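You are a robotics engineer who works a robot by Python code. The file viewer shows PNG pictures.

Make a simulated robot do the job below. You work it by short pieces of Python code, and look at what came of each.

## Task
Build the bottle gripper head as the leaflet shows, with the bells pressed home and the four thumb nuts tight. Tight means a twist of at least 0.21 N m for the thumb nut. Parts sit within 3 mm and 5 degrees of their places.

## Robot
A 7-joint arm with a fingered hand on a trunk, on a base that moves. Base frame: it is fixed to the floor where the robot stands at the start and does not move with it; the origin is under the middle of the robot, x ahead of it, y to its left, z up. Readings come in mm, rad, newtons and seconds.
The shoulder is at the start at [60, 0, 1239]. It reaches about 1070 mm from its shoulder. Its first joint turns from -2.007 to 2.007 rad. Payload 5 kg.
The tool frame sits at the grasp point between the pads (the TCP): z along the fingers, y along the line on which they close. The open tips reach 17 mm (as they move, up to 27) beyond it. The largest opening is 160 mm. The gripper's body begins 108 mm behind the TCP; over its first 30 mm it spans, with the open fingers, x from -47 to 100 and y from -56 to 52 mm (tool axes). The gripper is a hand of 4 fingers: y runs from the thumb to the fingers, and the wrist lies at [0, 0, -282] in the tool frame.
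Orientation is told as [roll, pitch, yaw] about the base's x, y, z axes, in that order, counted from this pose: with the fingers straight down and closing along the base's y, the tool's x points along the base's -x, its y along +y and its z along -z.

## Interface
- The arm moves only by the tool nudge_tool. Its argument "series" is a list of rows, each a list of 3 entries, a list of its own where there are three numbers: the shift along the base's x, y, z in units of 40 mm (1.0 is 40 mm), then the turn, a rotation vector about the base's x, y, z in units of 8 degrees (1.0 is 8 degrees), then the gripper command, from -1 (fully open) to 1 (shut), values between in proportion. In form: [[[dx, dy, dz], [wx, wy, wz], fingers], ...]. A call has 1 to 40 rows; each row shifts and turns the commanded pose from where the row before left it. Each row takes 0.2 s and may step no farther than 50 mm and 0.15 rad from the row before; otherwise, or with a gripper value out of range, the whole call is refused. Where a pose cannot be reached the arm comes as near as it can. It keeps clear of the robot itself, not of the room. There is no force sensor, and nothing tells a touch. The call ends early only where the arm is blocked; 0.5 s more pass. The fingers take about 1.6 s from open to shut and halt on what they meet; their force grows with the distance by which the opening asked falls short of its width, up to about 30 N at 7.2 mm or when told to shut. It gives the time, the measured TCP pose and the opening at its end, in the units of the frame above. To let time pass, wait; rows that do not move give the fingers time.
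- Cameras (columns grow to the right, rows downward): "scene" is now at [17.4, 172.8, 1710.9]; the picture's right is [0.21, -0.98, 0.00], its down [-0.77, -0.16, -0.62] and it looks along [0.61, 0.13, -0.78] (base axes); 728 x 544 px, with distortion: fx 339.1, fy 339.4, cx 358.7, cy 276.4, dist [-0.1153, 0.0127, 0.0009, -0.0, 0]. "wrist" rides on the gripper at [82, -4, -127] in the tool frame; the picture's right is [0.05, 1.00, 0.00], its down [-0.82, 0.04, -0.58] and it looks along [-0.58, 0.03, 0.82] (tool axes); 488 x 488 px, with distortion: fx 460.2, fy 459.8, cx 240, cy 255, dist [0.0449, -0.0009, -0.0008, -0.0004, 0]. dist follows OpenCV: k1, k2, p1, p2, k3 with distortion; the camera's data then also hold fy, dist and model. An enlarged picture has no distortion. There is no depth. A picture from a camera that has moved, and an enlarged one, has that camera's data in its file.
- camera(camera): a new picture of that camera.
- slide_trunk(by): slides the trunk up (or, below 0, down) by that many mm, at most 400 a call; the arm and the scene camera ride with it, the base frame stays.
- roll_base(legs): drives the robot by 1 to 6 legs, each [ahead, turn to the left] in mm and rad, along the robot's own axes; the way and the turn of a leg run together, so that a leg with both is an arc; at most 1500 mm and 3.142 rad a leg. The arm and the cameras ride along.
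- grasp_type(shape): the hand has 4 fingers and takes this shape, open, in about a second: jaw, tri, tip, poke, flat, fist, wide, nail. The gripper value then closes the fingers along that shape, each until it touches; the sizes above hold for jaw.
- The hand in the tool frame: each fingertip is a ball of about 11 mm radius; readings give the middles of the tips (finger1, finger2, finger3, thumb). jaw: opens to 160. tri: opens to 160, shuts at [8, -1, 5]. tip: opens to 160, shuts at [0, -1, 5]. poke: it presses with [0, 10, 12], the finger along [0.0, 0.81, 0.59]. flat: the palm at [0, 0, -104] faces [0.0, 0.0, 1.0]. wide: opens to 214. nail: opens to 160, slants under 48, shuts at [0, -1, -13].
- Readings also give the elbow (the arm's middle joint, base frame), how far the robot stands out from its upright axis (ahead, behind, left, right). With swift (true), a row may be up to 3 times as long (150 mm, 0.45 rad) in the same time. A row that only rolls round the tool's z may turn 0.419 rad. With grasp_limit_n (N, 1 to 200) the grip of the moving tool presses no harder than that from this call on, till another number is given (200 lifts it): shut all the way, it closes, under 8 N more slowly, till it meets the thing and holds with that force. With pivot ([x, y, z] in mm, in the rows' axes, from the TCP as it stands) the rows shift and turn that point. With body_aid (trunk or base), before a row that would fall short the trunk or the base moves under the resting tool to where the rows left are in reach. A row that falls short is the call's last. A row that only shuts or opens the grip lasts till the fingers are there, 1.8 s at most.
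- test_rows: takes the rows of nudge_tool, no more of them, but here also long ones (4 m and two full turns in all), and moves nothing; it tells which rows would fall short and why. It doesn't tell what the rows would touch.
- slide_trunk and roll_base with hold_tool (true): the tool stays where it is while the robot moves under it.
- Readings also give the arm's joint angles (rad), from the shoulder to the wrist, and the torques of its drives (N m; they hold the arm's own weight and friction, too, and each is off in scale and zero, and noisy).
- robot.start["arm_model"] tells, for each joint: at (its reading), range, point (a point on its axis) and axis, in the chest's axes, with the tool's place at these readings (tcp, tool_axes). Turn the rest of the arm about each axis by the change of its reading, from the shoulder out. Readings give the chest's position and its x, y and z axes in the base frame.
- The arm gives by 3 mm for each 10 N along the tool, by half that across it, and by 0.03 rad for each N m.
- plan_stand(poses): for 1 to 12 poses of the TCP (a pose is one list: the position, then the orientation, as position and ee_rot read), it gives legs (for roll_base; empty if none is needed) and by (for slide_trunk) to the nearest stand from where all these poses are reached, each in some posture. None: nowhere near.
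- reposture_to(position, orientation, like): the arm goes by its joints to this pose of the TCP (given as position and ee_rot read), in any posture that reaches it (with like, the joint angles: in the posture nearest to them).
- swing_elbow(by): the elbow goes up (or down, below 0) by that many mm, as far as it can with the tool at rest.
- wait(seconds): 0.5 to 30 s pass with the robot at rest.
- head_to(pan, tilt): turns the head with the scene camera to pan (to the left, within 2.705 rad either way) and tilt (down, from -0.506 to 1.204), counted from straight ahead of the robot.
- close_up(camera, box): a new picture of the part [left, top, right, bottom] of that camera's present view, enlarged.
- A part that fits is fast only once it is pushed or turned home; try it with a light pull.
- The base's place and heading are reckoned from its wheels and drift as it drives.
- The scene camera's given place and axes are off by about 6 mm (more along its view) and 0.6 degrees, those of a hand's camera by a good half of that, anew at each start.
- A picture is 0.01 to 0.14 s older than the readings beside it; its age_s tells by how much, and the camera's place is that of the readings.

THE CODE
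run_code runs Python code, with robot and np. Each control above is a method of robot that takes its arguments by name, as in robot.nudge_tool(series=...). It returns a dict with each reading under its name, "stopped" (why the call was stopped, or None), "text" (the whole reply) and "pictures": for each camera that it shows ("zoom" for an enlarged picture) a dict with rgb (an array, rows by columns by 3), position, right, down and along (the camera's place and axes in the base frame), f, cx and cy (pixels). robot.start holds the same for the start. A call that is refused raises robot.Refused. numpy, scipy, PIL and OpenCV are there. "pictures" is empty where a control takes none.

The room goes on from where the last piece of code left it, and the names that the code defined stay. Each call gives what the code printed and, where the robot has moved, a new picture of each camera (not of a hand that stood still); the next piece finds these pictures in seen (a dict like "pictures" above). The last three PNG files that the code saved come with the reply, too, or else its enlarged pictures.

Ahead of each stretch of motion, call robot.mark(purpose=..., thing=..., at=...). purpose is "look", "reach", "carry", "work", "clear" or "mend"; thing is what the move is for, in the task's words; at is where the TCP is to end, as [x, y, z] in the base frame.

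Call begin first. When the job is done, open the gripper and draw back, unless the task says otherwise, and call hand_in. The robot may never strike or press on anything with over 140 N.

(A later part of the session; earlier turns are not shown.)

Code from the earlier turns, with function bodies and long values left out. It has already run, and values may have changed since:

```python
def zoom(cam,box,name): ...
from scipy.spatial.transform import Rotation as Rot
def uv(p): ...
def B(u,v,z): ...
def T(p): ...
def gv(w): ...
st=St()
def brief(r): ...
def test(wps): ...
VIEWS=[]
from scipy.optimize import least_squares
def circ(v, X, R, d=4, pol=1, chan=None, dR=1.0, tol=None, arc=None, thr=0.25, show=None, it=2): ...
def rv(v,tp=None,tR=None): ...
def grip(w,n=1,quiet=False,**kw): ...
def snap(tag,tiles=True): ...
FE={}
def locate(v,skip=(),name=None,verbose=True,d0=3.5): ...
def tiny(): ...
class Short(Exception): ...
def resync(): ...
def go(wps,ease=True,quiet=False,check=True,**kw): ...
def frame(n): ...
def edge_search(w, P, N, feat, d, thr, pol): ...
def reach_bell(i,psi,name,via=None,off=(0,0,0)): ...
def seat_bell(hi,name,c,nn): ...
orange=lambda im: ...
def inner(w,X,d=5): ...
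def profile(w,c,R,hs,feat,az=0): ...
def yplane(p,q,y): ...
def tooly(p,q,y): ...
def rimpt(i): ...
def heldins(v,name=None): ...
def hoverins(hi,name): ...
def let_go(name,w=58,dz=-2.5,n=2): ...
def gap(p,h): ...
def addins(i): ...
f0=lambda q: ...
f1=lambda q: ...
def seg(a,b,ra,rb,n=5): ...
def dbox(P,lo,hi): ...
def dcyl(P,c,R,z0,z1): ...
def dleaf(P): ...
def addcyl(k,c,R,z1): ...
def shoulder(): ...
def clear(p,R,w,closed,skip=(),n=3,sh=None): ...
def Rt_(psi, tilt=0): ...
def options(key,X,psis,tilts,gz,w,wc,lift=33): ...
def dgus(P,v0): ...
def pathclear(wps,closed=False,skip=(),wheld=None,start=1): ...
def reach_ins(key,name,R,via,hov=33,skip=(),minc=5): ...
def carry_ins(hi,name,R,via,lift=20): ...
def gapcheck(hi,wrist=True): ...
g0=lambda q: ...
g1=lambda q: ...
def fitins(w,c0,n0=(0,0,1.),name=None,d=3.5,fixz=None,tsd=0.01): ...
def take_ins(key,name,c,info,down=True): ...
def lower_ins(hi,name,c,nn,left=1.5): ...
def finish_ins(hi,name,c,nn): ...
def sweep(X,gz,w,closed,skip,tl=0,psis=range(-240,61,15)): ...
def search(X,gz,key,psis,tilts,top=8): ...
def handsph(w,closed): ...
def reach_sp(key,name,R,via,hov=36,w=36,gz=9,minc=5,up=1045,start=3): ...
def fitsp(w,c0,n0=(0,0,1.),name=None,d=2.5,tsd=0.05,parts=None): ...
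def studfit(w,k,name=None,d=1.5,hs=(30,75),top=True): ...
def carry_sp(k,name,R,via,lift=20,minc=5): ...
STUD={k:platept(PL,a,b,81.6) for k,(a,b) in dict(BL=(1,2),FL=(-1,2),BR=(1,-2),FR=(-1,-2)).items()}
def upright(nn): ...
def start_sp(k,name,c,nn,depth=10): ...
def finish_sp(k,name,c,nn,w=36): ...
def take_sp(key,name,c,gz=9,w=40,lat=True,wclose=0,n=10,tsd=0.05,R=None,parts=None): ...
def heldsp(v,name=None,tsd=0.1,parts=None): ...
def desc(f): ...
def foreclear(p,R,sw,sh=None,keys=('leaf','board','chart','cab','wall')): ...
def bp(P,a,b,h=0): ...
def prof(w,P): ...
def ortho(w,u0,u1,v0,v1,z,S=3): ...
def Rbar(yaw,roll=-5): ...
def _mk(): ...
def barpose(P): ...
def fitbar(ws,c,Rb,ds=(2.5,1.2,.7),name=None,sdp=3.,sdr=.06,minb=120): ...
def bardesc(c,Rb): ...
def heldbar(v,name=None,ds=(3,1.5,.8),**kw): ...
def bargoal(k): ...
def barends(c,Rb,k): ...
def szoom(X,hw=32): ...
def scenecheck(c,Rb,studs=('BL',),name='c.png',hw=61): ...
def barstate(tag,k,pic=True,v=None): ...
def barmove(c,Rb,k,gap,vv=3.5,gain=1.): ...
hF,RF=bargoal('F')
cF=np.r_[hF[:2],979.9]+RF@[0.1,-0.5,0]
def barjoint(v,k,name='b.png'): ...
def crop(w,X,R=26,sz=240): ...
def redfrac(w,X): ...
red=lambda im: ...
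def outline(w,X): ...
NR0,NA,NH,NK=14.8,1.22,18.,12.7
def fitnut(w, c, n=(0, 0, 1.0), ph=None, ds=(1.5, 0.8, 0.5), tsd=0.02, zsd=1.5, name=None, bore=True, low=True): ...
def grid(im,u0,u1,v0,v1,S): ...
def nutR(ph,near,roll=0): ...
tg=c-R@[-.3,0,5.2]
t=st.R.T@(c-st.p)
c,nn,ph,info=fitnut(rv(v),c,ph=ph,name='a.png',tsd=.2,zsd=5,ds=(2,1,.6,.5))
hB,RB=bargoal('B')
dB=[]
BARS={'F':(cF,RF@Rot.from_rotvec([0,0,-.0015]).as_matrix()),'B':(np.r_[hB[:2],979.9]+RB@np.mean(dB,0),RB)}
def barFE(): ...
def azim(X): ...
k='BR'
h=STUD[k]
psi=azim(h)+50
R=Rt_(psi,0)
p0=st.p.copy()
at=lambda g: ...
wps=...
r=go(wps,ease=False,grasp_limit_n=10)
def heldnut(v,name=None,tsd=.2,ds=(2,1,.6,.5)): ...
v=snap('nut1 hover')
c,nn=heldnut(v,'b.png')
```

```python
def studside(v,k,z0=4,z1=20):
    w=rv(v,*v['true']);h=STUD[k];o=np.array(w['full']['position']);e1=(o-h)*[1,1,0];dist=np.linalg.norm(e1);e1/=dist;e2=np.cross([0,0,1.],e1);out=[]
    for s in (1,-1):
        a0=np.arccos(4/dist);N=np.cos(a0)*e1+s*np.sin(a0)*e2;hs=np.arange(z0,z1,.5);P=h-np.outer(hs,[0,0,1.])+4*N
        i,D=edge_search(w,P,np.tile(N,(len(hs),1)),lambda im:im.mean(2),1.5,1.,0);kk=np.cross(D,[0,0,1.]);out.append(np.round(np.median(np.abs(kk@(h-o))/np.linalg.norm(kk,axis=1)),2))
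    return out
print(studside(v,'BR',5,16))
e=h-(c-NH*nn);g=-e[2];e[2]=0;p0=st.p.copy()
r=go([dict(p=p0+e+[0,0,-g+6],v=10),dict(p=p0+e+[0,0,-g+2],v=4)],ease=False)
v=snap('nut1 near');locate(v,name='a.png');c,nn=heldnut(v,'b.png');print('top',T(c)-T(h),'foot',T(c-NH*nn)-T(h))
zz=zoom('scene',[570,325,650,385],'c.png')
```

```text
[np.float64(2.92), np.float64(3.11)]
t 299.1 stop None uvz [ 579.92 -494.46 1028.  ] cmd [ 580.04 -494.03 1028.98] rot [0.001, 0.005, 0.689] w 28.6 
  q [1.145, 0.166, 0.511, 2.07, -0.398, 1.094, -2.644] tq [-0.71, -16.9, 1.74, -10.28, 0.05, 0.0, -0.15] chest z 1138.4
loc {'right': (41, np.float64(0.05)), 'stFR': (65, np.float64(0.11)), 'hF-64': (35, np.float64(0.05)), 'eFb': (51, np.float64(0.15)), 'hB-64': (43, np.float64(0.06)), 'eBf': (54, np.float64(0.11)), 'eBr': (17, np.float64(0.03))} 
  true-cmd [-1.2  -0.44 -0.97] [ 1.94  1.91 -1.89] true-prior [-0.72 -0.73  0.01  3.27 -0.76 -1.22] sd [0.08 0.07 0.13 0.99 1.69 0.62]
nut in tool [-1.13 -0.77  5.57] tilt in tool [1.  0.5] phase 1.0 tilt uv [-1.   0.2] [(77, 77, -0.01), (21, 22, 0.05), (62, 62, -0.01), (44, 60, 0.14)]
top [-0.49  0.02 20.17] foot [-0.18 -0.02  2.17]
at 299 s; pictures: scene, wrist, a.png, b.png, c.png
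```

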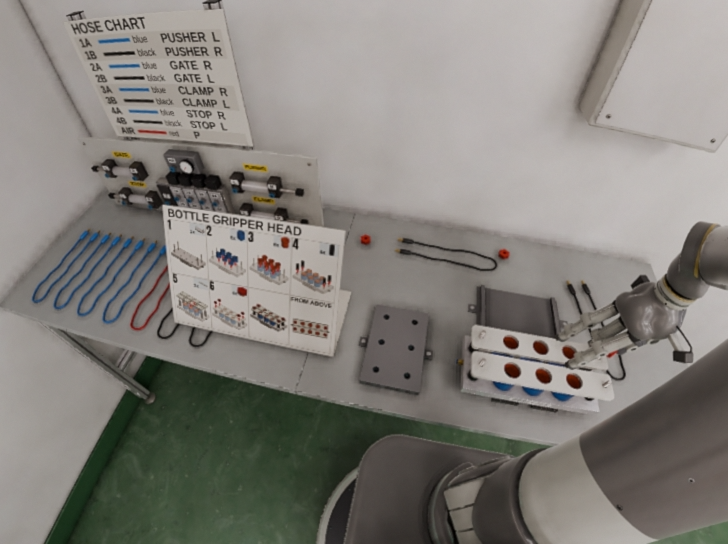

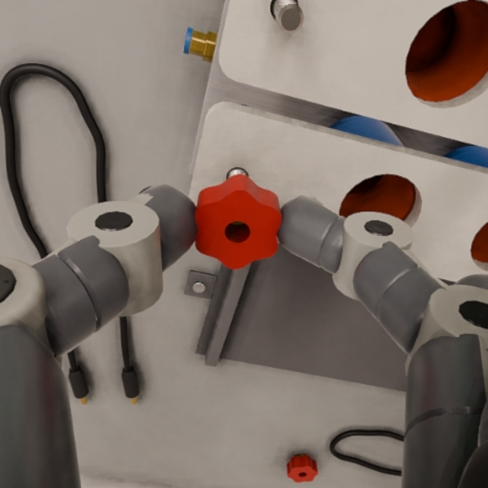

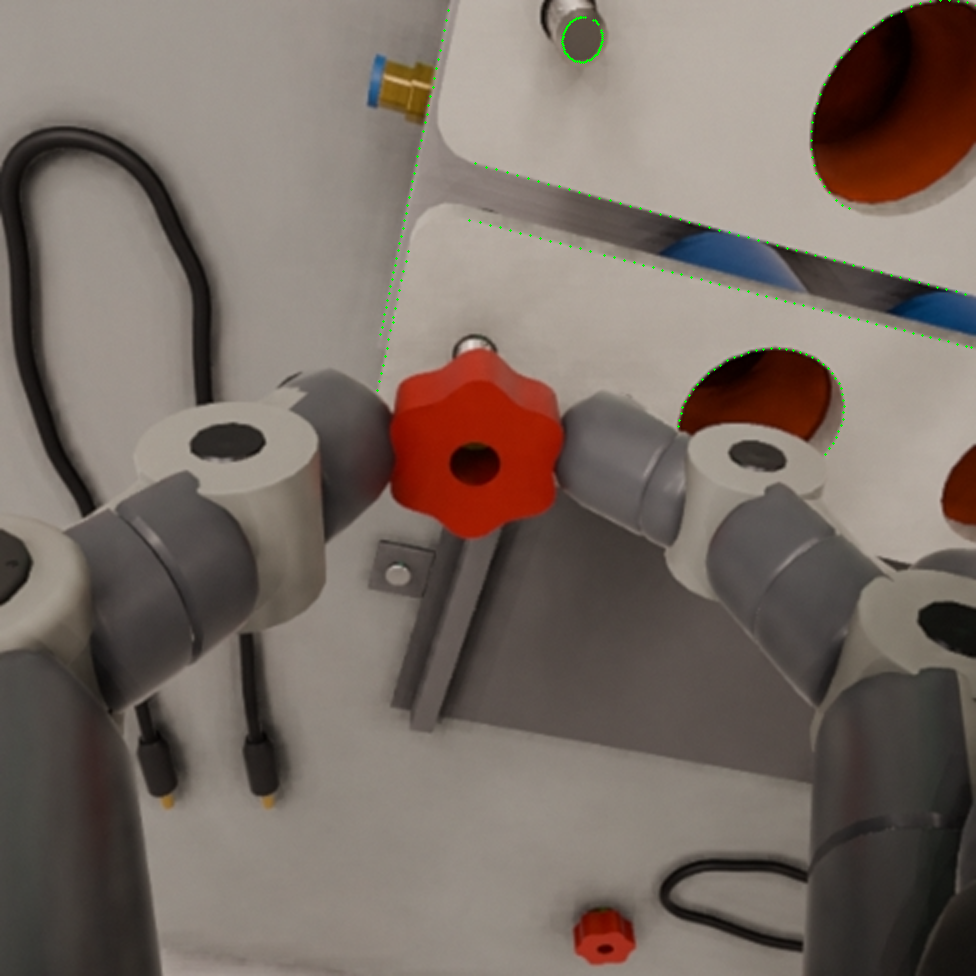

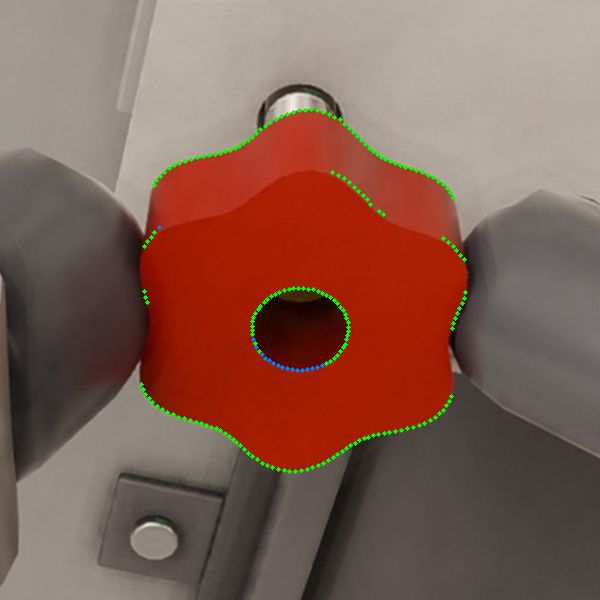

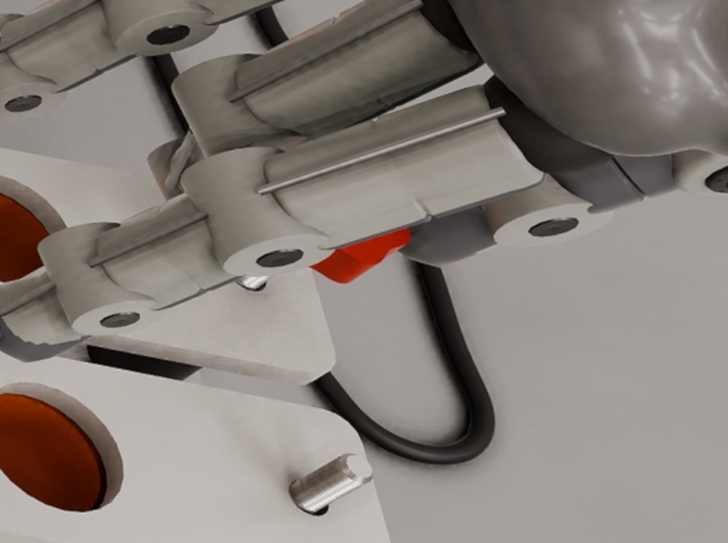

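```python
e=h-(c-NH*nn);g=-e[2];e[2]=0;p0=st.p.copy()
r=go([dict(p=p0+e+[0,0,-g-2.4],v=1.6)],ease=False)
v=snap('nut1 on');locate(v,name='a.png');c,nn=heldnut(v,'b.png');print('top',T(c)-T(h),'foot',T(c-NH*nn)-T(h),r['fingertips'])
```

```text
t 300.0 stop None uvz [ 579.52 -493.92 1023.3 ] cmd [ 580.22 -494.01 1024.41] rot [0.001, 0.005, 0.689] w 28.6 
  q [1.141, 0.173, 0.511, 2.073, -0.4, 1.08, -2.634] tq [-0.51, -16.57, 1.24, -9.87, -0.02, -0.04, -0.07] chest z 1138.4
loc {'right': (41, np.float64(0.05)), 'stFR': (66, np.float64(0.11)), 'hF-64': (35, np.float64(0.05)), 'eFb': (50, np.float64(0.15)), 'hB-64': (42, np.float64(0.08)), 'eBf': (52, np.float64(0.11)), 'eBr': (16, np.float64(0.03))} 
  true-cmd [-1.08 -0.68 -1.23] [ 2.06  1.97 -2.38] true-prior [-0.36 -0.79 -0.92  3.43 -0.79 -1.71] sd [0.07 0.07 0.12 0.99 1.68 0.63]
nut in tool [-1.1  -0.79  5.5 ] tilt in tool [0.9 0.4] phase 0.9 tilt uv [-0.9  0. ] [(78, 78, -0.01), (19, 21, 0.05), (62, 62, -0.01), (44, 60, 0.13)]
top [-0.22 -0.23 15.41] foot [ 0.06 -0.24 -2.59] [[29.3, 95.1, 4.4], [0.4, 23.4, 5.4], [-29.7, 94.1, 5.0], [0.4, -25.9, 3.5]]
at 300 s; pictures: scene, wrist, a.png, b.png
```

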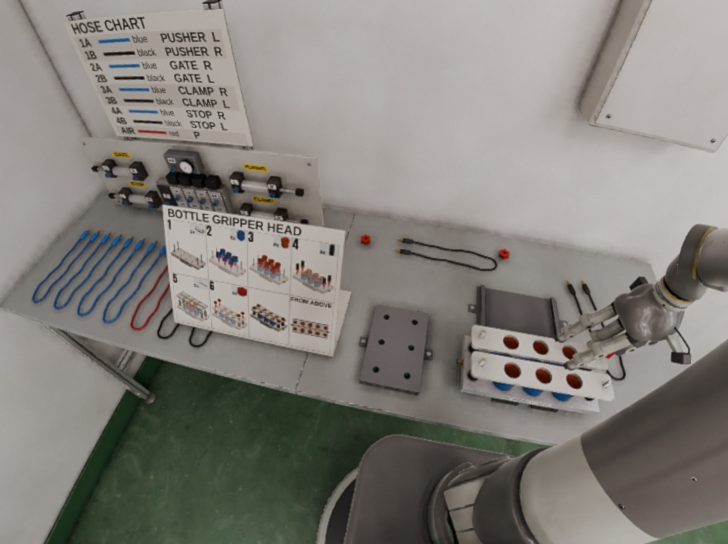

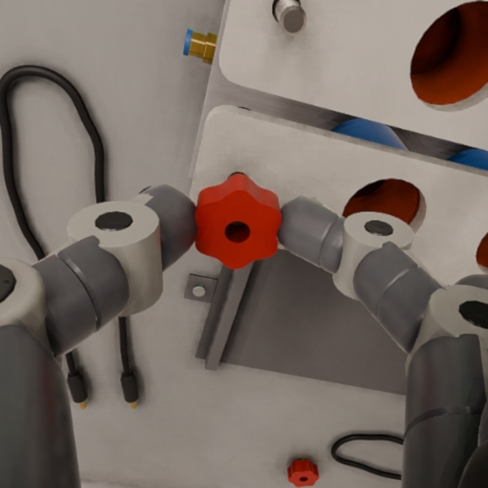

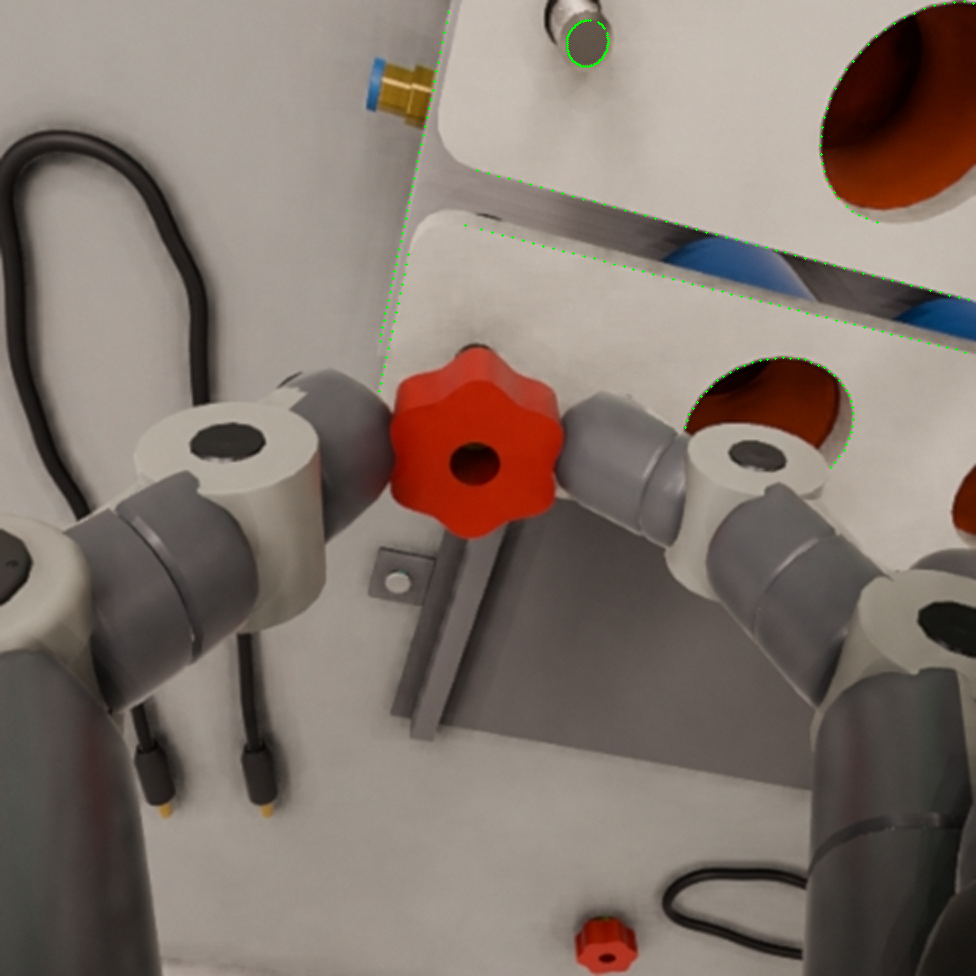

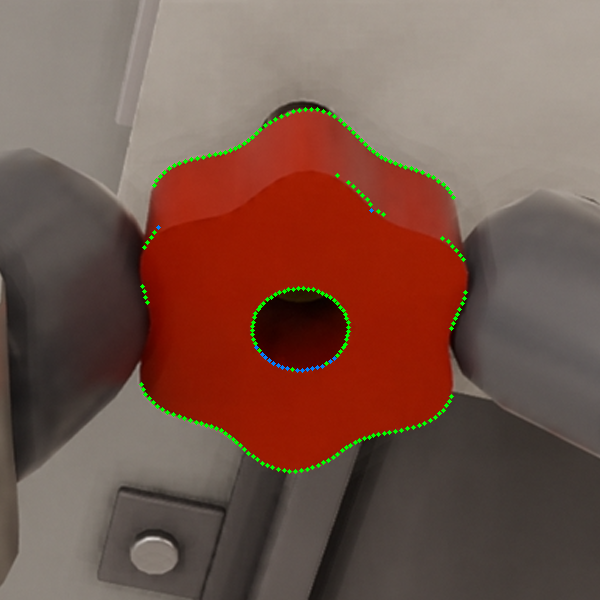

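```python
r=go([dict(p=st.p+[0,0,-2.5],v=1.3)],ease=False)
v=snap('nut1 on2');locate(v);c,nn=heldnut(v,'b.png');print('top',T(c)-T(h),'foot',T(c-NH*nn)-T(h),r['fingertips'])
```

```text
t 300.9 stop None uvz [ 579.71 -492.45 1022.  ] cmd [ 580.22 -494.01 1021.91] rot [0.001, 0.005, 0.689] w 28.6 
  q [1.141, 0.175, 0.51, 2.079, -0.398, 1.073, -2.63] tq [-0.64, -15.96, 1.41, -9.89, -0.01, -0.12, -0.06] chest z 1138.4
loc {'right': (41, np.float64(0.04)), 'stFR': (66, np.float64(0.11)), 'hF-64': (34, np.float64(0.07)), 'eFb': (50, np.float64(0.15)), 'hB-64': (41, np.float64(0.06)), 'eBf': (52, np.float64(0.12)), 'eBr': (15, np.float64(0.03))} 
  true-cmd [-1.24  0.25 -0.5 ] [ 1.44  1.49 -1.97] true-prior [-0.62 -0.98 -0.2   2.49 -0.66 -1.08] sd [0.07 0.07 0.12 0.99 1.68 0.64]
nut in tool [-1.09 -0.78  5.51] tilt in tool [0.9 0.5] phase 0.9 tilt uv [-1.   0.2] [(77, 77, -0.02), (22, 23, 0.06), (62, 62, -0.01), (44, 60, 0.13)]
top [-0.39  0.71 13.63] foot [-0.08  0.66 -4.36] [[29.3, 95.1, 4.4], [0.4, 23.4, 5.4], [-29.7, 94.1, 5.0], [0.4, -25.9, 3.5]]
at 301 s; pictures: scene, wrist, b.png
```

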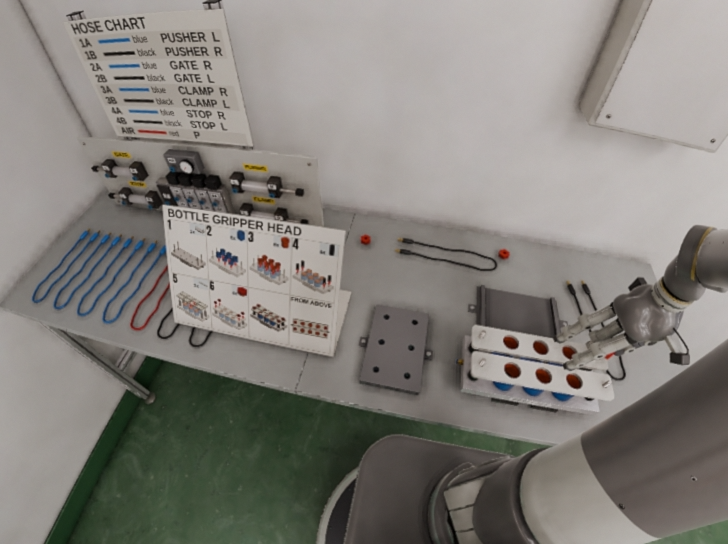

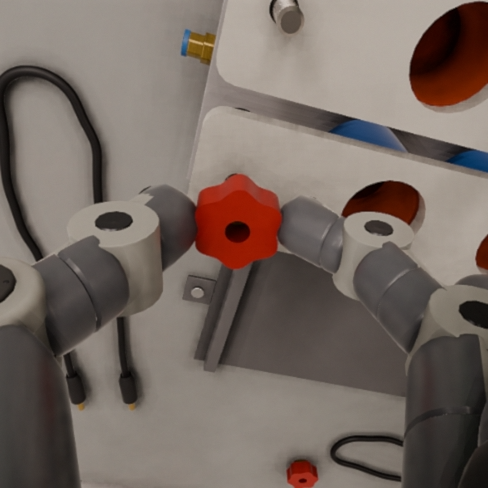

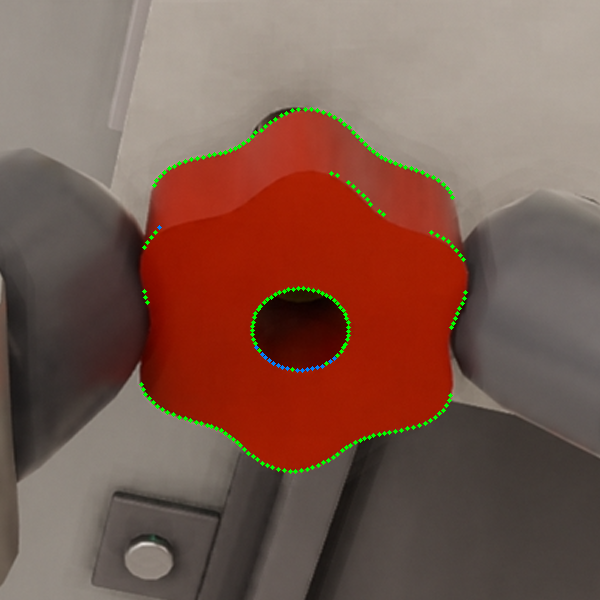

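```python
for i in range(4):
    t0=st.t.copy();f0=(c-NH*nn)[2];e=h-(c-NH*nn);e[2]=0
    r=go([dict(p=st.p+e*.6+[0,0,-3.2],v=1.7)],ease=False)
    v=snap('nut1 on3');locate(v,verbose=False);c,nn=heldnut(v,'b.png');print('foot',T(c-NH*nn)-T(h),'true-cmd',T(v['true'][0])-T(st.p))
    if f0-(c-NH*nn)[2]<1.9 or abs(st.t[2]-t0[2])>.2: break
```

```text
t 301.6 stop None uvz [ 578.66 -494.72 1017.6 ] cmd [ 580.27 -494.4  1018.71] rot [0.001, 0.005, 0.689] w 28.5 
  q [1.14, 0.18, 0.51, 2.082, -0.398, 1.063, -2.627] tq [-0.25, -17.45, 1.73, -9.7, 0.06, 0.01, -0.14] chest z 1138.4
nut in tool [-0.97 -0.8   5.47] tilt in tool [3.5 0.5] phase 0.9 tilt uv [-3.5 -0.3] [(78, 78, -0.01), (29, 32, 0.04), (62, 62, -0.01), (42, 60, 0.12)]
foot [ 0.04  0.31 -7.71] true-cmd [-1.85  0.19 -0.71]
t 302.3 stop None uvz [ 578.72 -493.74 1016.3 ] cmd [ 580.24 -494.59 1015.51] rot [0.001, 0.005, 0.689] w 28.5 
  q [1.138, 0.185, 0.508, 2.084, -0.4, 1.056, -2.62] tq [-0.94, -16.61, 1.44, -9.53, -0.09, -0.01, -0.05] chest z 1138.4
nut in tool [-1.07 -0.81  5.51] tilt in tool [2.3 0.4] phase 0.9 tilt uv [-2.3 -0.3] [(77, 77, -0.02), (30, 34, 0.05), (62, 62, -0.0), (43, 60, 0.11)]
foot [ -0.07   0.12 -10.71] true-cmd [-1.66  0.18 -0.45]
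t 302.9 stop None uvz [ 579.6  -494.64 1012.1 ] cmd [ 580.29 -494.66 1012.31] rot [0.001, 0.005, 0.689] w 28.5 
  q [1.136, 0.19, 0.506, 2.087, -0.401, 1.045, -2.613] tq [-0.71, -17.0, 1.47, -9.57, -0.05, -0.03, -0.06] chest z 1138.4
nut in tool [-1.13 -0.81  5.51] tilt in tool [1.9 0.5] phase 0.9 tilt uv [-1.9 -0.1] [(77, 77, -0.02), (31, 34, 0.04), (62, 62, -0.01), (43, 60, 0.1)]
foot [ -0.02   0.27 -13.88] true-cmd [-1.59  0.46 -0.41]
t 303.7 stop None uvz [ 579.43 -493.43 1009.4 ] cmd [ 580.3  -494.82 1009.11] rot [0.001, 0.005, 0.689] w 28.5 
  q [1.134, 0.195, 0.506, 2.091, -0.401, 1.037, -2.608] tq [-0.94, -16.52, 1.42, -9.6, 0.01, -0.02, -0.08] chest z 1138.4
nut in tool [-1.12 -0.8   5.55] tilt in tool [0.9 0.5] phase 0.9 tilt uv [-1.   0.2] [(77, 77, -0.01), (28, 30, 0.04), (62, 62, -0.01), (42, 60, 0.12)]
foot [ -0.08  -0.14 -16.84] true-cmd [-1.35  0.29 -0.13]
at 304 s; pictures: scene, wrist, b.png
```

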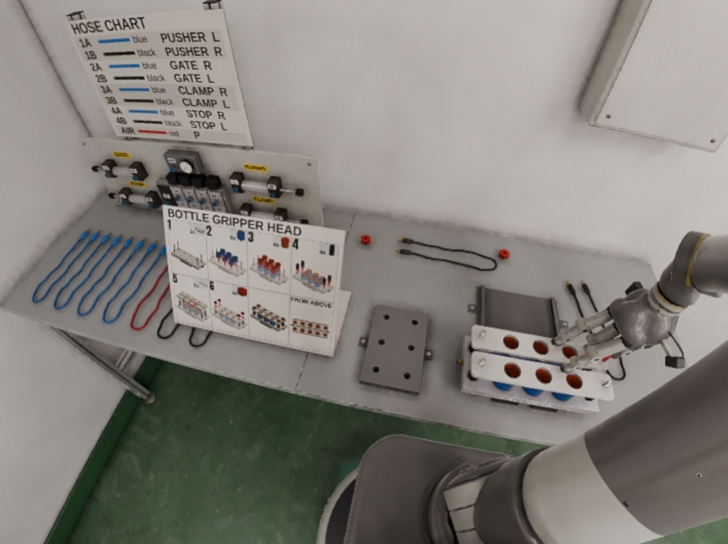

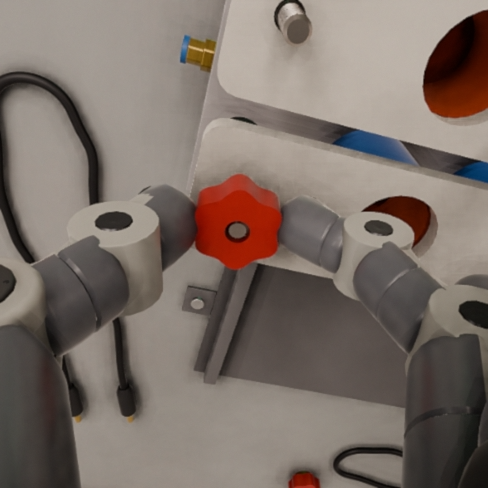

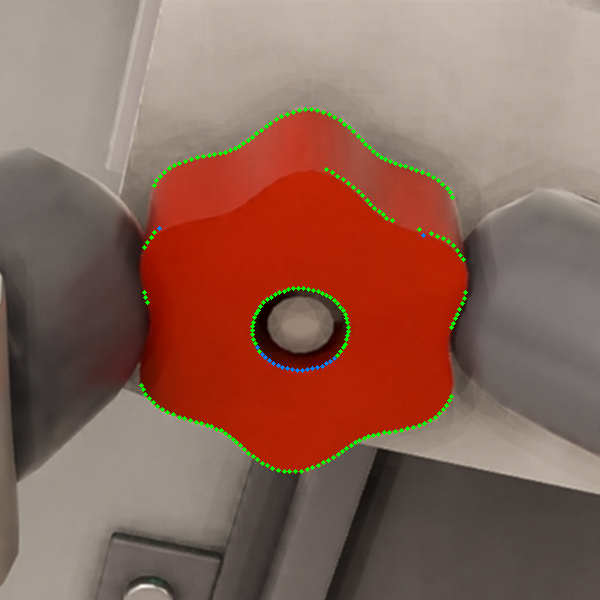

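```python
for i in range(3):
    t0=st.t.copy();f0=(c-NH*nn)[2]
    r=go([dict(p=st.p+[0,0,-2.],v=1.1)],ease=False)
    v=snap('nut1 on4');locate(v,verbose=False);c,nn=heldnut(v,'b.png');print('foot',T(c-NH*nn)-T(h),'true-cmd',T(v['true'][0])-T(st.p))
    if f0-(c-NH*nn)[2]<1.1 or abs(st.t[2]-t0[2])>.2: break
zz=zoom('scene',[570,330,640,383],'c.png')
```

```text
t 304.4 stop None uvz [ 578.75 -494.54 1007.6 ] cmd [ 580.3  -494.82 1007.11] rot [0.001, 0.005, 0.689] w 28.4 
  q [1.133, 0.201, 0.504, 2.093, -0.403, 1.03, -2.602] tq [-0.69, -16.22, 1.72, -9.44, -0.2, 0.02, -0.06] chest z 1138.4
nut in tool [-1.25 -0.83  5.54] tilt in tool [ 1.2 -0. ] phase 0.8 tilt uv [-1.2 -0.4] [(78, 78, -0.01), (27, 30, 0.02), (62, 62, -0.01), (41, 60, 0.13)]
foot [  0.49   0.16 -19.2 ] true-cmd [-0.97  0.41 -0.5 ]
t 305.1 stop None uvz [ 580.69 -493.62 1005.9 ] cmd [ 580.3  -494.82 1005.11] rot [0.001, 0.005, 0.689] w 28.4 
  q [1.131, 0.202, 0.504, 2.093, -0.403, 1.026, -2.599] tq [-0.72, -15.51, 1.54, -8.66, 0.0, 0.0, -0.12] chest z 1138.5
nut in tool [-1.09 -0.77  4.78] tilt in tool [ 1.1 -0.1] phase 0.8 tilt uv [-1.  -0.4] [(78, 78, -0.01), (34, 36, 0.01), (62, 62, -0.01), (44, 60, 0.14)]
foot [  0.46   0.16 -19.2 ] true-cmd [-0.79  0.4   0.74]
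at 305 s; pictures: scene, wrist, b.png, c.png
```

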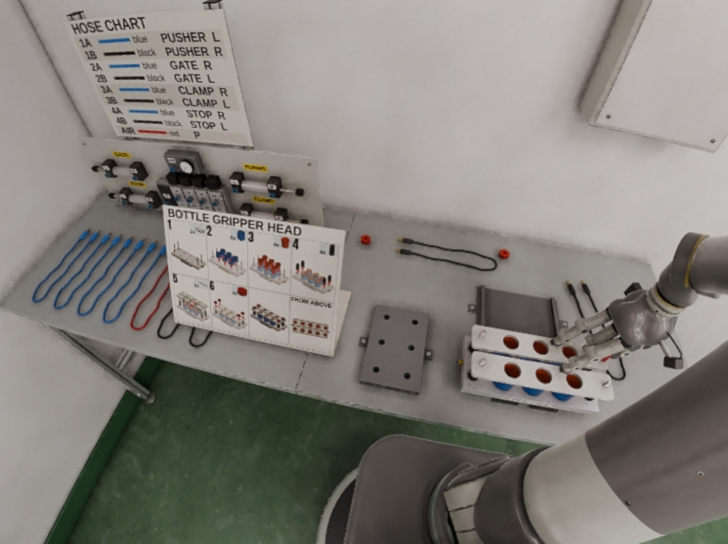

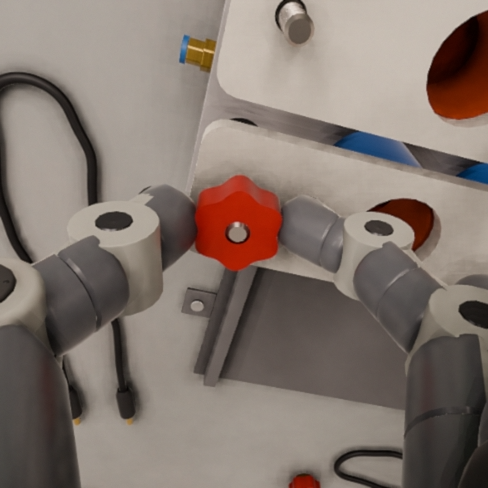

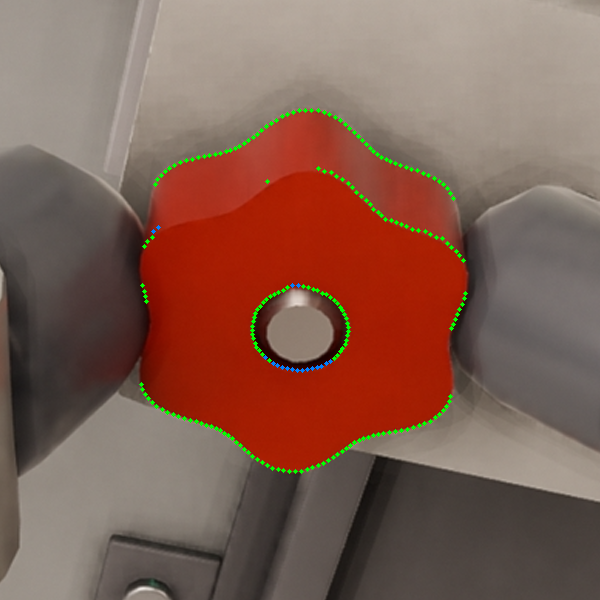

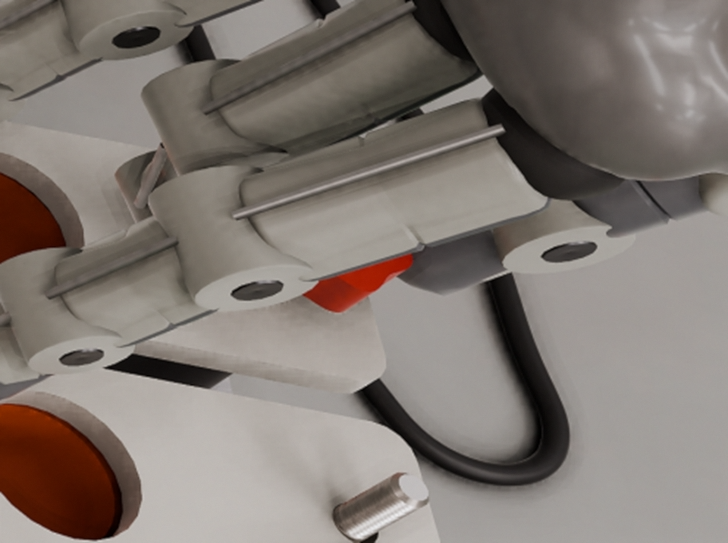

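```python
def ringclear(k,ztcp,w,closed,skip=()):
    o={}
    for psi in range(-300,61,6):
        for c_,a_,b_ in clear(np.r_[STUD[k][:2],ztcp],Rt_(psi,0),w,closed,['stud'+k,'sp'+k,'nut'+k]+list(skip),n=4)[0]:
            if c_<o.get((a_,b_),(99,))[0]: o[a_,b_]=(c_,psi)
    print(sorted((x[0],k_,x[1]) for k_,x in o.items())[:6])
ringclear('BR',1002.6,27,True);ringclear('BR',1003.5,38,False)
addcyl('nutBR',T(STUD['BR']),16,998);ringclear('FR',1002.6,27,True,['barF','barB']);ringclear('FR',1003.5,38,False,['barF','barB'])
def turnrows(deg,dz=0,step=15.,w=None,piv=None,ease=True):
    # turn about the vertical through piv (cmd frame); deg<0 is clockwise from above
    piv=st.p if piv is None else piv;n=int(np.ceil(abs(deg)/step))+(1 if ease else 0);wt=np.ones(n)
    if ease: wt[0]=wt[-1]=.5
    s=np.r_[0,np.cumsum(wt)]/wt.sum();P=[piv+Rot.from_rotvec([0,0,np.radians(deg*x)]).apply(st.p-piv)+[0,0,dz*x] for x in s];w=st.w if w is None else w
    rows=[[((P[i+1]-P[i])/40).tolist(),[0,0,deg*(s[i+1]-s[i])/8],gv(w)] for i in range(n)]
    return rows,P[-1],Rot.from_rotvec([0,0,np.radians(deg)]).as_matrix()@st.R
def turn(deg,dz=0,step=15.,w=None,piv=None,ease=True,quiet=False,**kw):
    rows,p,R=turnrows(deg,dz,step,w,piv,ease)
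    if step>8.5: kw['swift']=True
    r=robot.nudge_tool(series=rows,**kw);st.r=r
    if w is not None: st.w=w
    if r['stopped'] or 'out of reach' in r['text']: resync();raise Short(r['text'])
    st.p,st.R=p,R
    if not quiet: brief(r)
    return r
rows,p,R=turnrows(-300,-1,8,piv=st.p+st.R@st.t);print(robot.test_rows(series=rows)['text']);tiny()
```

```text
[(0.6, ('f2', 'barB'), -300), (2.6, ('f1', 'barB'), -30), (2.6, ('f1', 'barF'), 6), (2.6, ('f3', 'barB'), 6), (2.6, ('f3', 'barF'), -300), (3.6, ('thumb', 'barB'), -300)]
[(1.5, ('f2', 'barB'), -300), (3.3, ('f2', 'studFR'), -270), (3.6, ('f2', 'barF'), -270), (4.5, ('thumb', 'barB'), -300), (5.3, ('thumb', 'barF'), -90), (9.3, ('thumb', 'studFR'), -90)]
[(1.2, ('f2', 'nutBR'), -90), (5.6, ('thumb', 'nutBR'), -270), (6.2, ('f2', 'studBR'), -90), (6.9, ('f1', 'nutBR'), -108), (6.9, ('f3', 'nutBR'), -72), (12.2, ('thumb', 'studBR'), -270)]
[(-0.9, ('f2', 'nutBR'), -90), (2.0, ('thumb', 'nutBR'), -270), (3.3, ('f2', 'studBR'), -90), (9.3, ('thumb', 'studBR'), -270), (14.2, ('f2', 'bell5'), 0), (16.0, ('thumb', 'bell5'), -180)]
every row is in reach
fingertips at the last pose, as now bent (base frame): [[653.0, -222.0, 1001.0], [719.0, -180.0, 999.0], [644.0, -163.0, 1000.0], [767.0, -172.0, 1001.0]]
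at 305 s; pictures: scene, wrist, t.png
```

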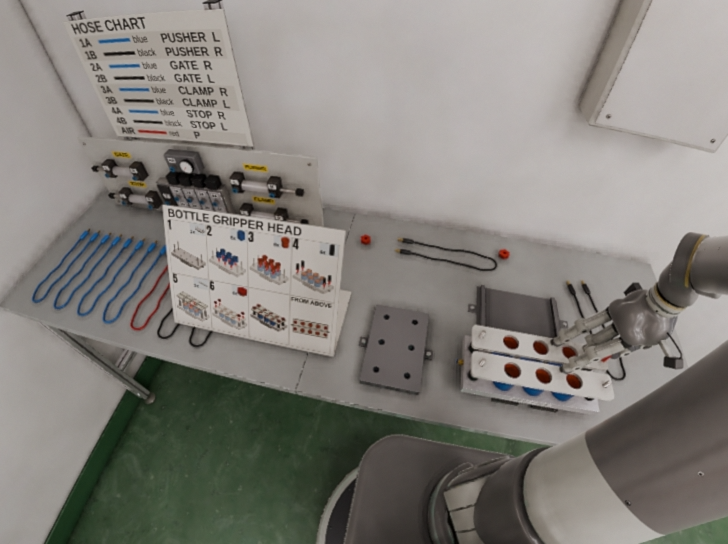

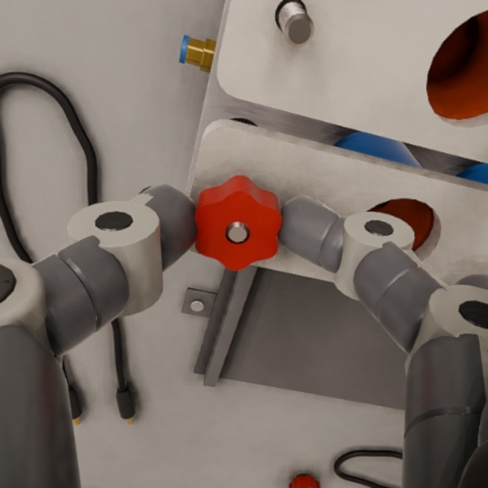

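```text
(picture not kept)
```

```python
robot.mark(purpose='work',thing='thumb nut 1',at=(st.p-[0,0,3]).tolist())
piv=st.p+st.R@st.t
r=turn(-150,-.5,step=13,piv=piv)
v=snap('nut1 turn');locate(v,name='a.png');c,nn=heldnut(v,'b.png');print('foot',T(c-NH*nn)-T(h),'true-cmd',T(v['true'][0])-T(st.p),r['fingertips'])
```

```text
t 308.0 stop None uvz [ 580.95 -493.98 1005.5 ] cmd [ 582.85 -495.17 1004.61] rot [0.001, 0.002, -1.928] w 28.2 
  q [0.848, 0.183, 0.192, 2.089, -0.314, 1.019, -0.056] tq [-1.1, -18.36, 1.64, -10.03, 0.61, -0.41, -0.02] chest z 1137.3
loc {'back': (19, np.float64(0.13)), 'stBR': (72, np.float64(0.14)), 'stFR': (46, np.float64(0.19)), 'hF-64': (34, np.float64(0.09)), 'eFb': (24, np.float64(0.25)), 'eFr': (19, np.float64(0.03)), 'hB-64': (72, np.float64(0.14)), 'eBb': (18, np.float64(0.07)), 'eBf': (20, np.float64(0.1))} 
  true-cmd [0.08 0.61 1.57] [-1.4  -2.02 -2.58] true-prior [ 1.02  0.4   0.72 -2.72 -2.07 -0.92] sd [0.04 0.07 0.08 1.01 0.91 0.62]
nut in tool [-1.64 -1.13  4.75] tilt in tool [ 0.1 -0. ] phase -1.6 tilt uv [-0.   0.2] [(79, 79, -0.01), (63, 63, -0.01), (63, 63, -0.0), (60, 60, 0.14)]
foot [  0.39   0.08 -18.85] true-cmd [0.08 0.61 1.57] [[29.3, 95.1, 4.4], [0.4, 23.4, 5.4], [-29.7, 94.1, 5.0], [-0.1, -26.4, 3.4]]
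at 308 s; pictures: scene, wrist, a.png, b.png
```

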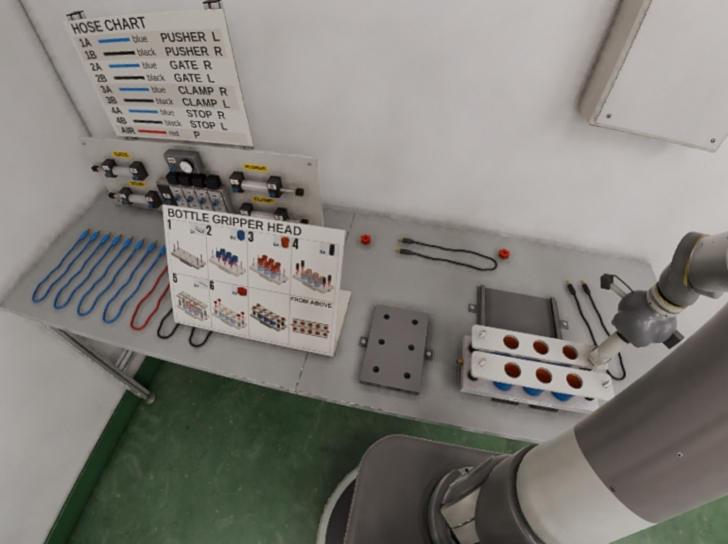

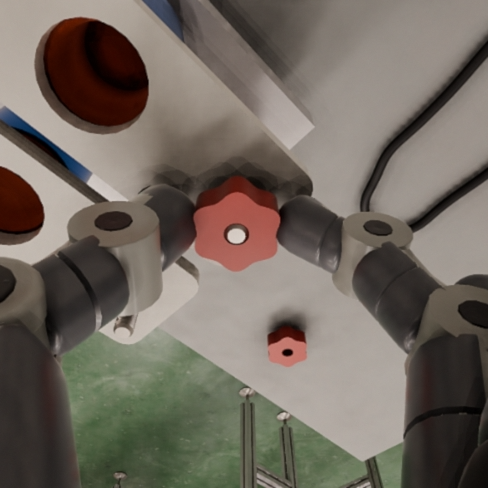

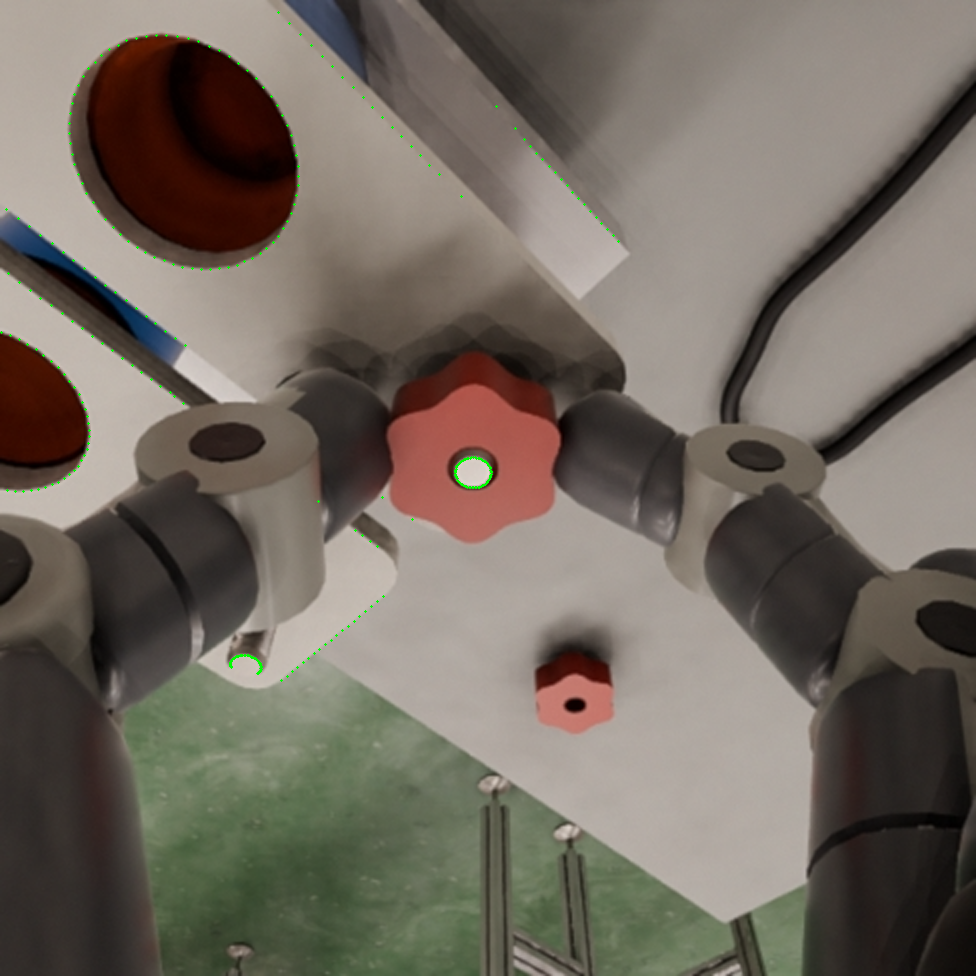

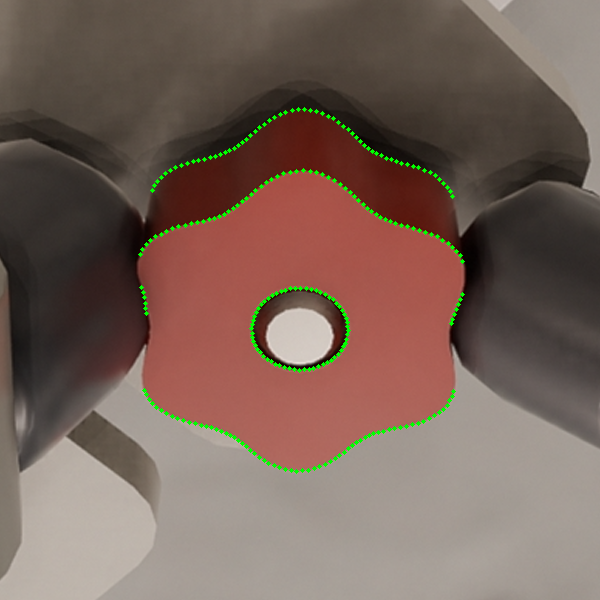

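```python
def protr(v,c,h0=None):
    # height of the stud's tip over the nut's top, from the hand camera alone
    w=rv(v,*v.get('true',v['cmd']));o=np.array(w['full']['position']);best=None;a=np.radians(np.arange(0,360,6.));N=np.c_[np.cos(a),np.sin(a),0*a]
    for hh in np.arange(0,6.5,.5):
        i,D=edge_search(w,c+[0,0,hh]+3*N,N,lambda im:im[...,1],.6,.6,0)
        if len(i)<20: continue
        f=lambda x:np.linalg.norm((o+D*((c[2]+x[0]-o[2])/D[:,2])[:,None]-c)[:,:2]-[0,0],axis=1)-x[1]
        s=least_squares(lambda x:np.r_[f(x),(x[1]-3)*3],[hh,3],loss='cauchy',f_scale=.1);n=(np.abs(f(s.x))<.15).sum()
        if best is None or n>best[0]: best=(int(n),round(float(s.x[0]),2),round(float(s.x[1]),2))
    return best
for vv in VIEWS[-3:-1]:
    tp,tR=vv['true'];c_,_,_,_=fitnut(rv(vv,tp,tR),tp+tR@st.t,ph=np.arctan2(*(tR@[1,0,0])[[1,0]]),tsd=.1,zsd=5);print(protr(vv,c_))
print(protr(v,c))
r=turn(-150,-.5,step=13,piv=piv)
def nutstate(tag,k,pic='b.png'):
    v=snap(tag);locate(v,verbose=False);c,nn=heldnut(v,pic);print('   foot',np.round(T(c-NH*nn)-T(STUD[k]),2),'true-cmd',np.round(T(v['true'][0])-T(st.p),2),'stud out',protr(v,c),'j7',st.r['joints'][6] if 'joints' in st.r else None);return v,c,nn
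print(st.r.keys());v,c,nn=nutstate('nut1 turn','BR')
```

```text
(58, 0.89, 3.0)
(59, 0.89, 3.0)
(60, 1.15, 3.01)
t 310.9 stop None uvz [ 579.61 -493.97 1005.6 ] cmd [ 580.46 -496.14 1004.11] rot [0.0, -0.001, 1.734] w 28.3 
  q [0.59, 0.18, -0.093, 2.094, -0.25, 1.018, 2.501] tq [-1.04, -17.9, -0.17, -10.0, 0.02, -0.02, -0.04] chest z 1137.5
dict_keys(['stopped', 'text', 'time_s', 'position', 'ee_rot', 'grip_width', 'shape', 'fingertips', 'joint angles', 'joint torques', 'elbow', "joints allow a turn about the tool's z of", 'trunk travel left (down, up)', 'robot x, y, heading', 'stands out', 'chest position', 'chest axes', 'head pan, tilt', 'pictures'])
nut in tool [-1.56 -0.67  5.26] tilt in tool [0.7 0.3] phase -3.0 tilt uv [-0.7 -0.6] [(75, 78, -0.01), (10, 16, 0.11), (63, 63, -0.01), (30, 57, 0.16)]
   foot [  0.19   0.22 -19.93] true-cmd [-1.01 -0.08  1.48] stud out (58, 1.91, 2.98) j7 None
at 311 s; pictures: scene, wrist, b.png
```

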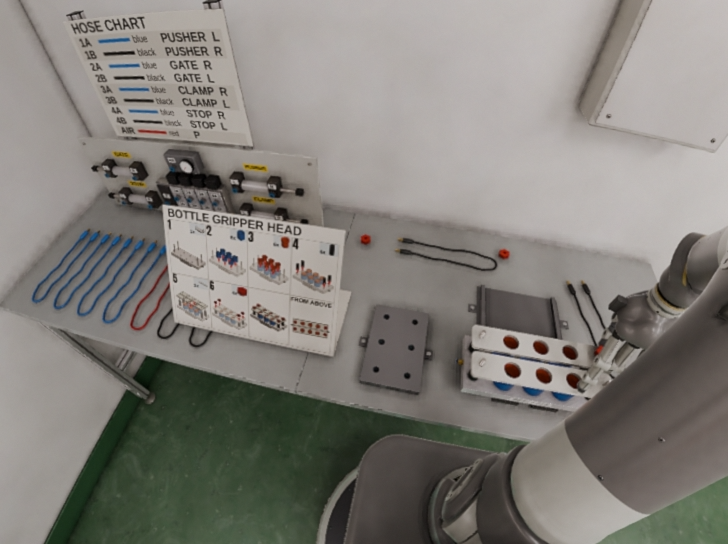

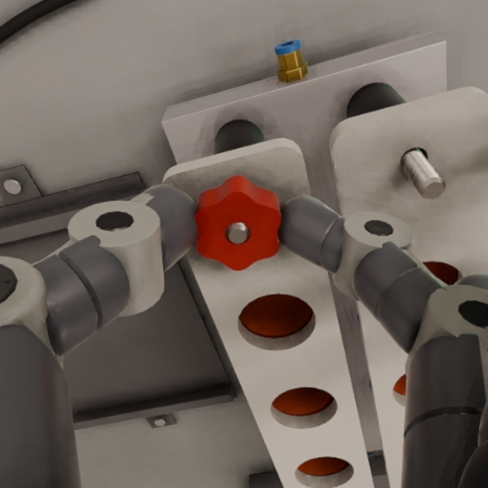

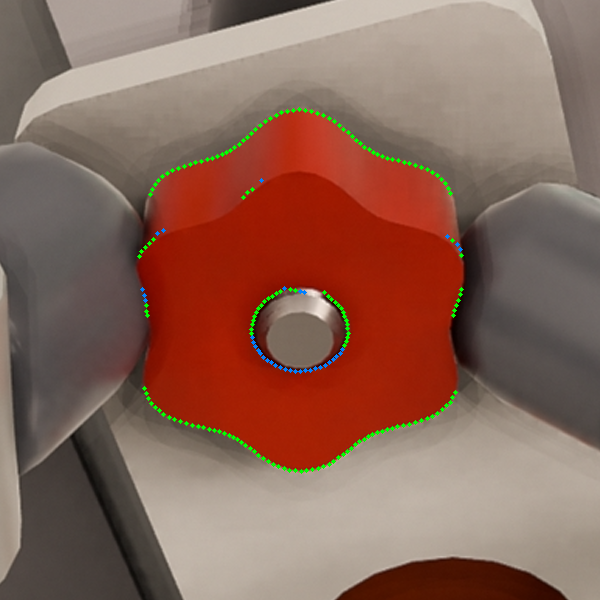

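```python
def back(deg=300,w=42,up=3.,dz=0.,piv=None,step=24.):
    rows=[[[0,0,0],[0,0,0],gv(w)]];st.w=w;r1,p,R=turnrows(deg,dz,step,w,piv);n=len(r1)
    for i,row in enumerate(r1): row[0][2]+=(up/2 if i<2 else (-up/2 if i>=n-2 else 0))/40
    r=robot.nudge_tool(series=rows+r1,swift=True);st.r=r
    if r['stopped'] or 'out of reach' in r['text']: resync();raise Short(r['text'])
    st.p,st.R=p,R;brief(r);return r
r=back(300,piv=piv,dz=.5);print(r['fingertips'],r["joints allow a turn about the tool's z of"])
v,c,nn=nutstate('nut1 back','BR')
```

```text
t 315.3 stop None uvz [ 579.88 -493.44 1003.9 ] cmd [ 580.3  -494.82 1004.61] rot [0.003, 0.0, 0.695] w 42.9 
  q [1.143, 0.201, 0.511, 2.098, -0.398, 1.021, -2.608] tq [-0.74, -16.47, 1.44, -9.81, 0.12, 0.02, -0.08] chest z 1137.6
[[30.3, 123.7, -15.0], [0.4, 31.9, 5.7], [-29.3, 125.9, -14.5], [0.1, -34.2, 4.1]] [5.76, -0.873]
nut in tool [-1.88 -0.97  4.62] tilt in tool [ 0.7 -0.2] phase -2.8 tilt uv [-0.8 -0.5] [(79, 79, -0.01), (32, 38, 0.02), (63, 63, -0.01), (29, 58, 0.15)]
   foot [  0.44   0.2  -20.23] true-cmd [-1.57  0.39  0.04] stud out (59, 1.84, 2.99) j7 None
at 315 s; pictures: scene, wrist, b.png
```

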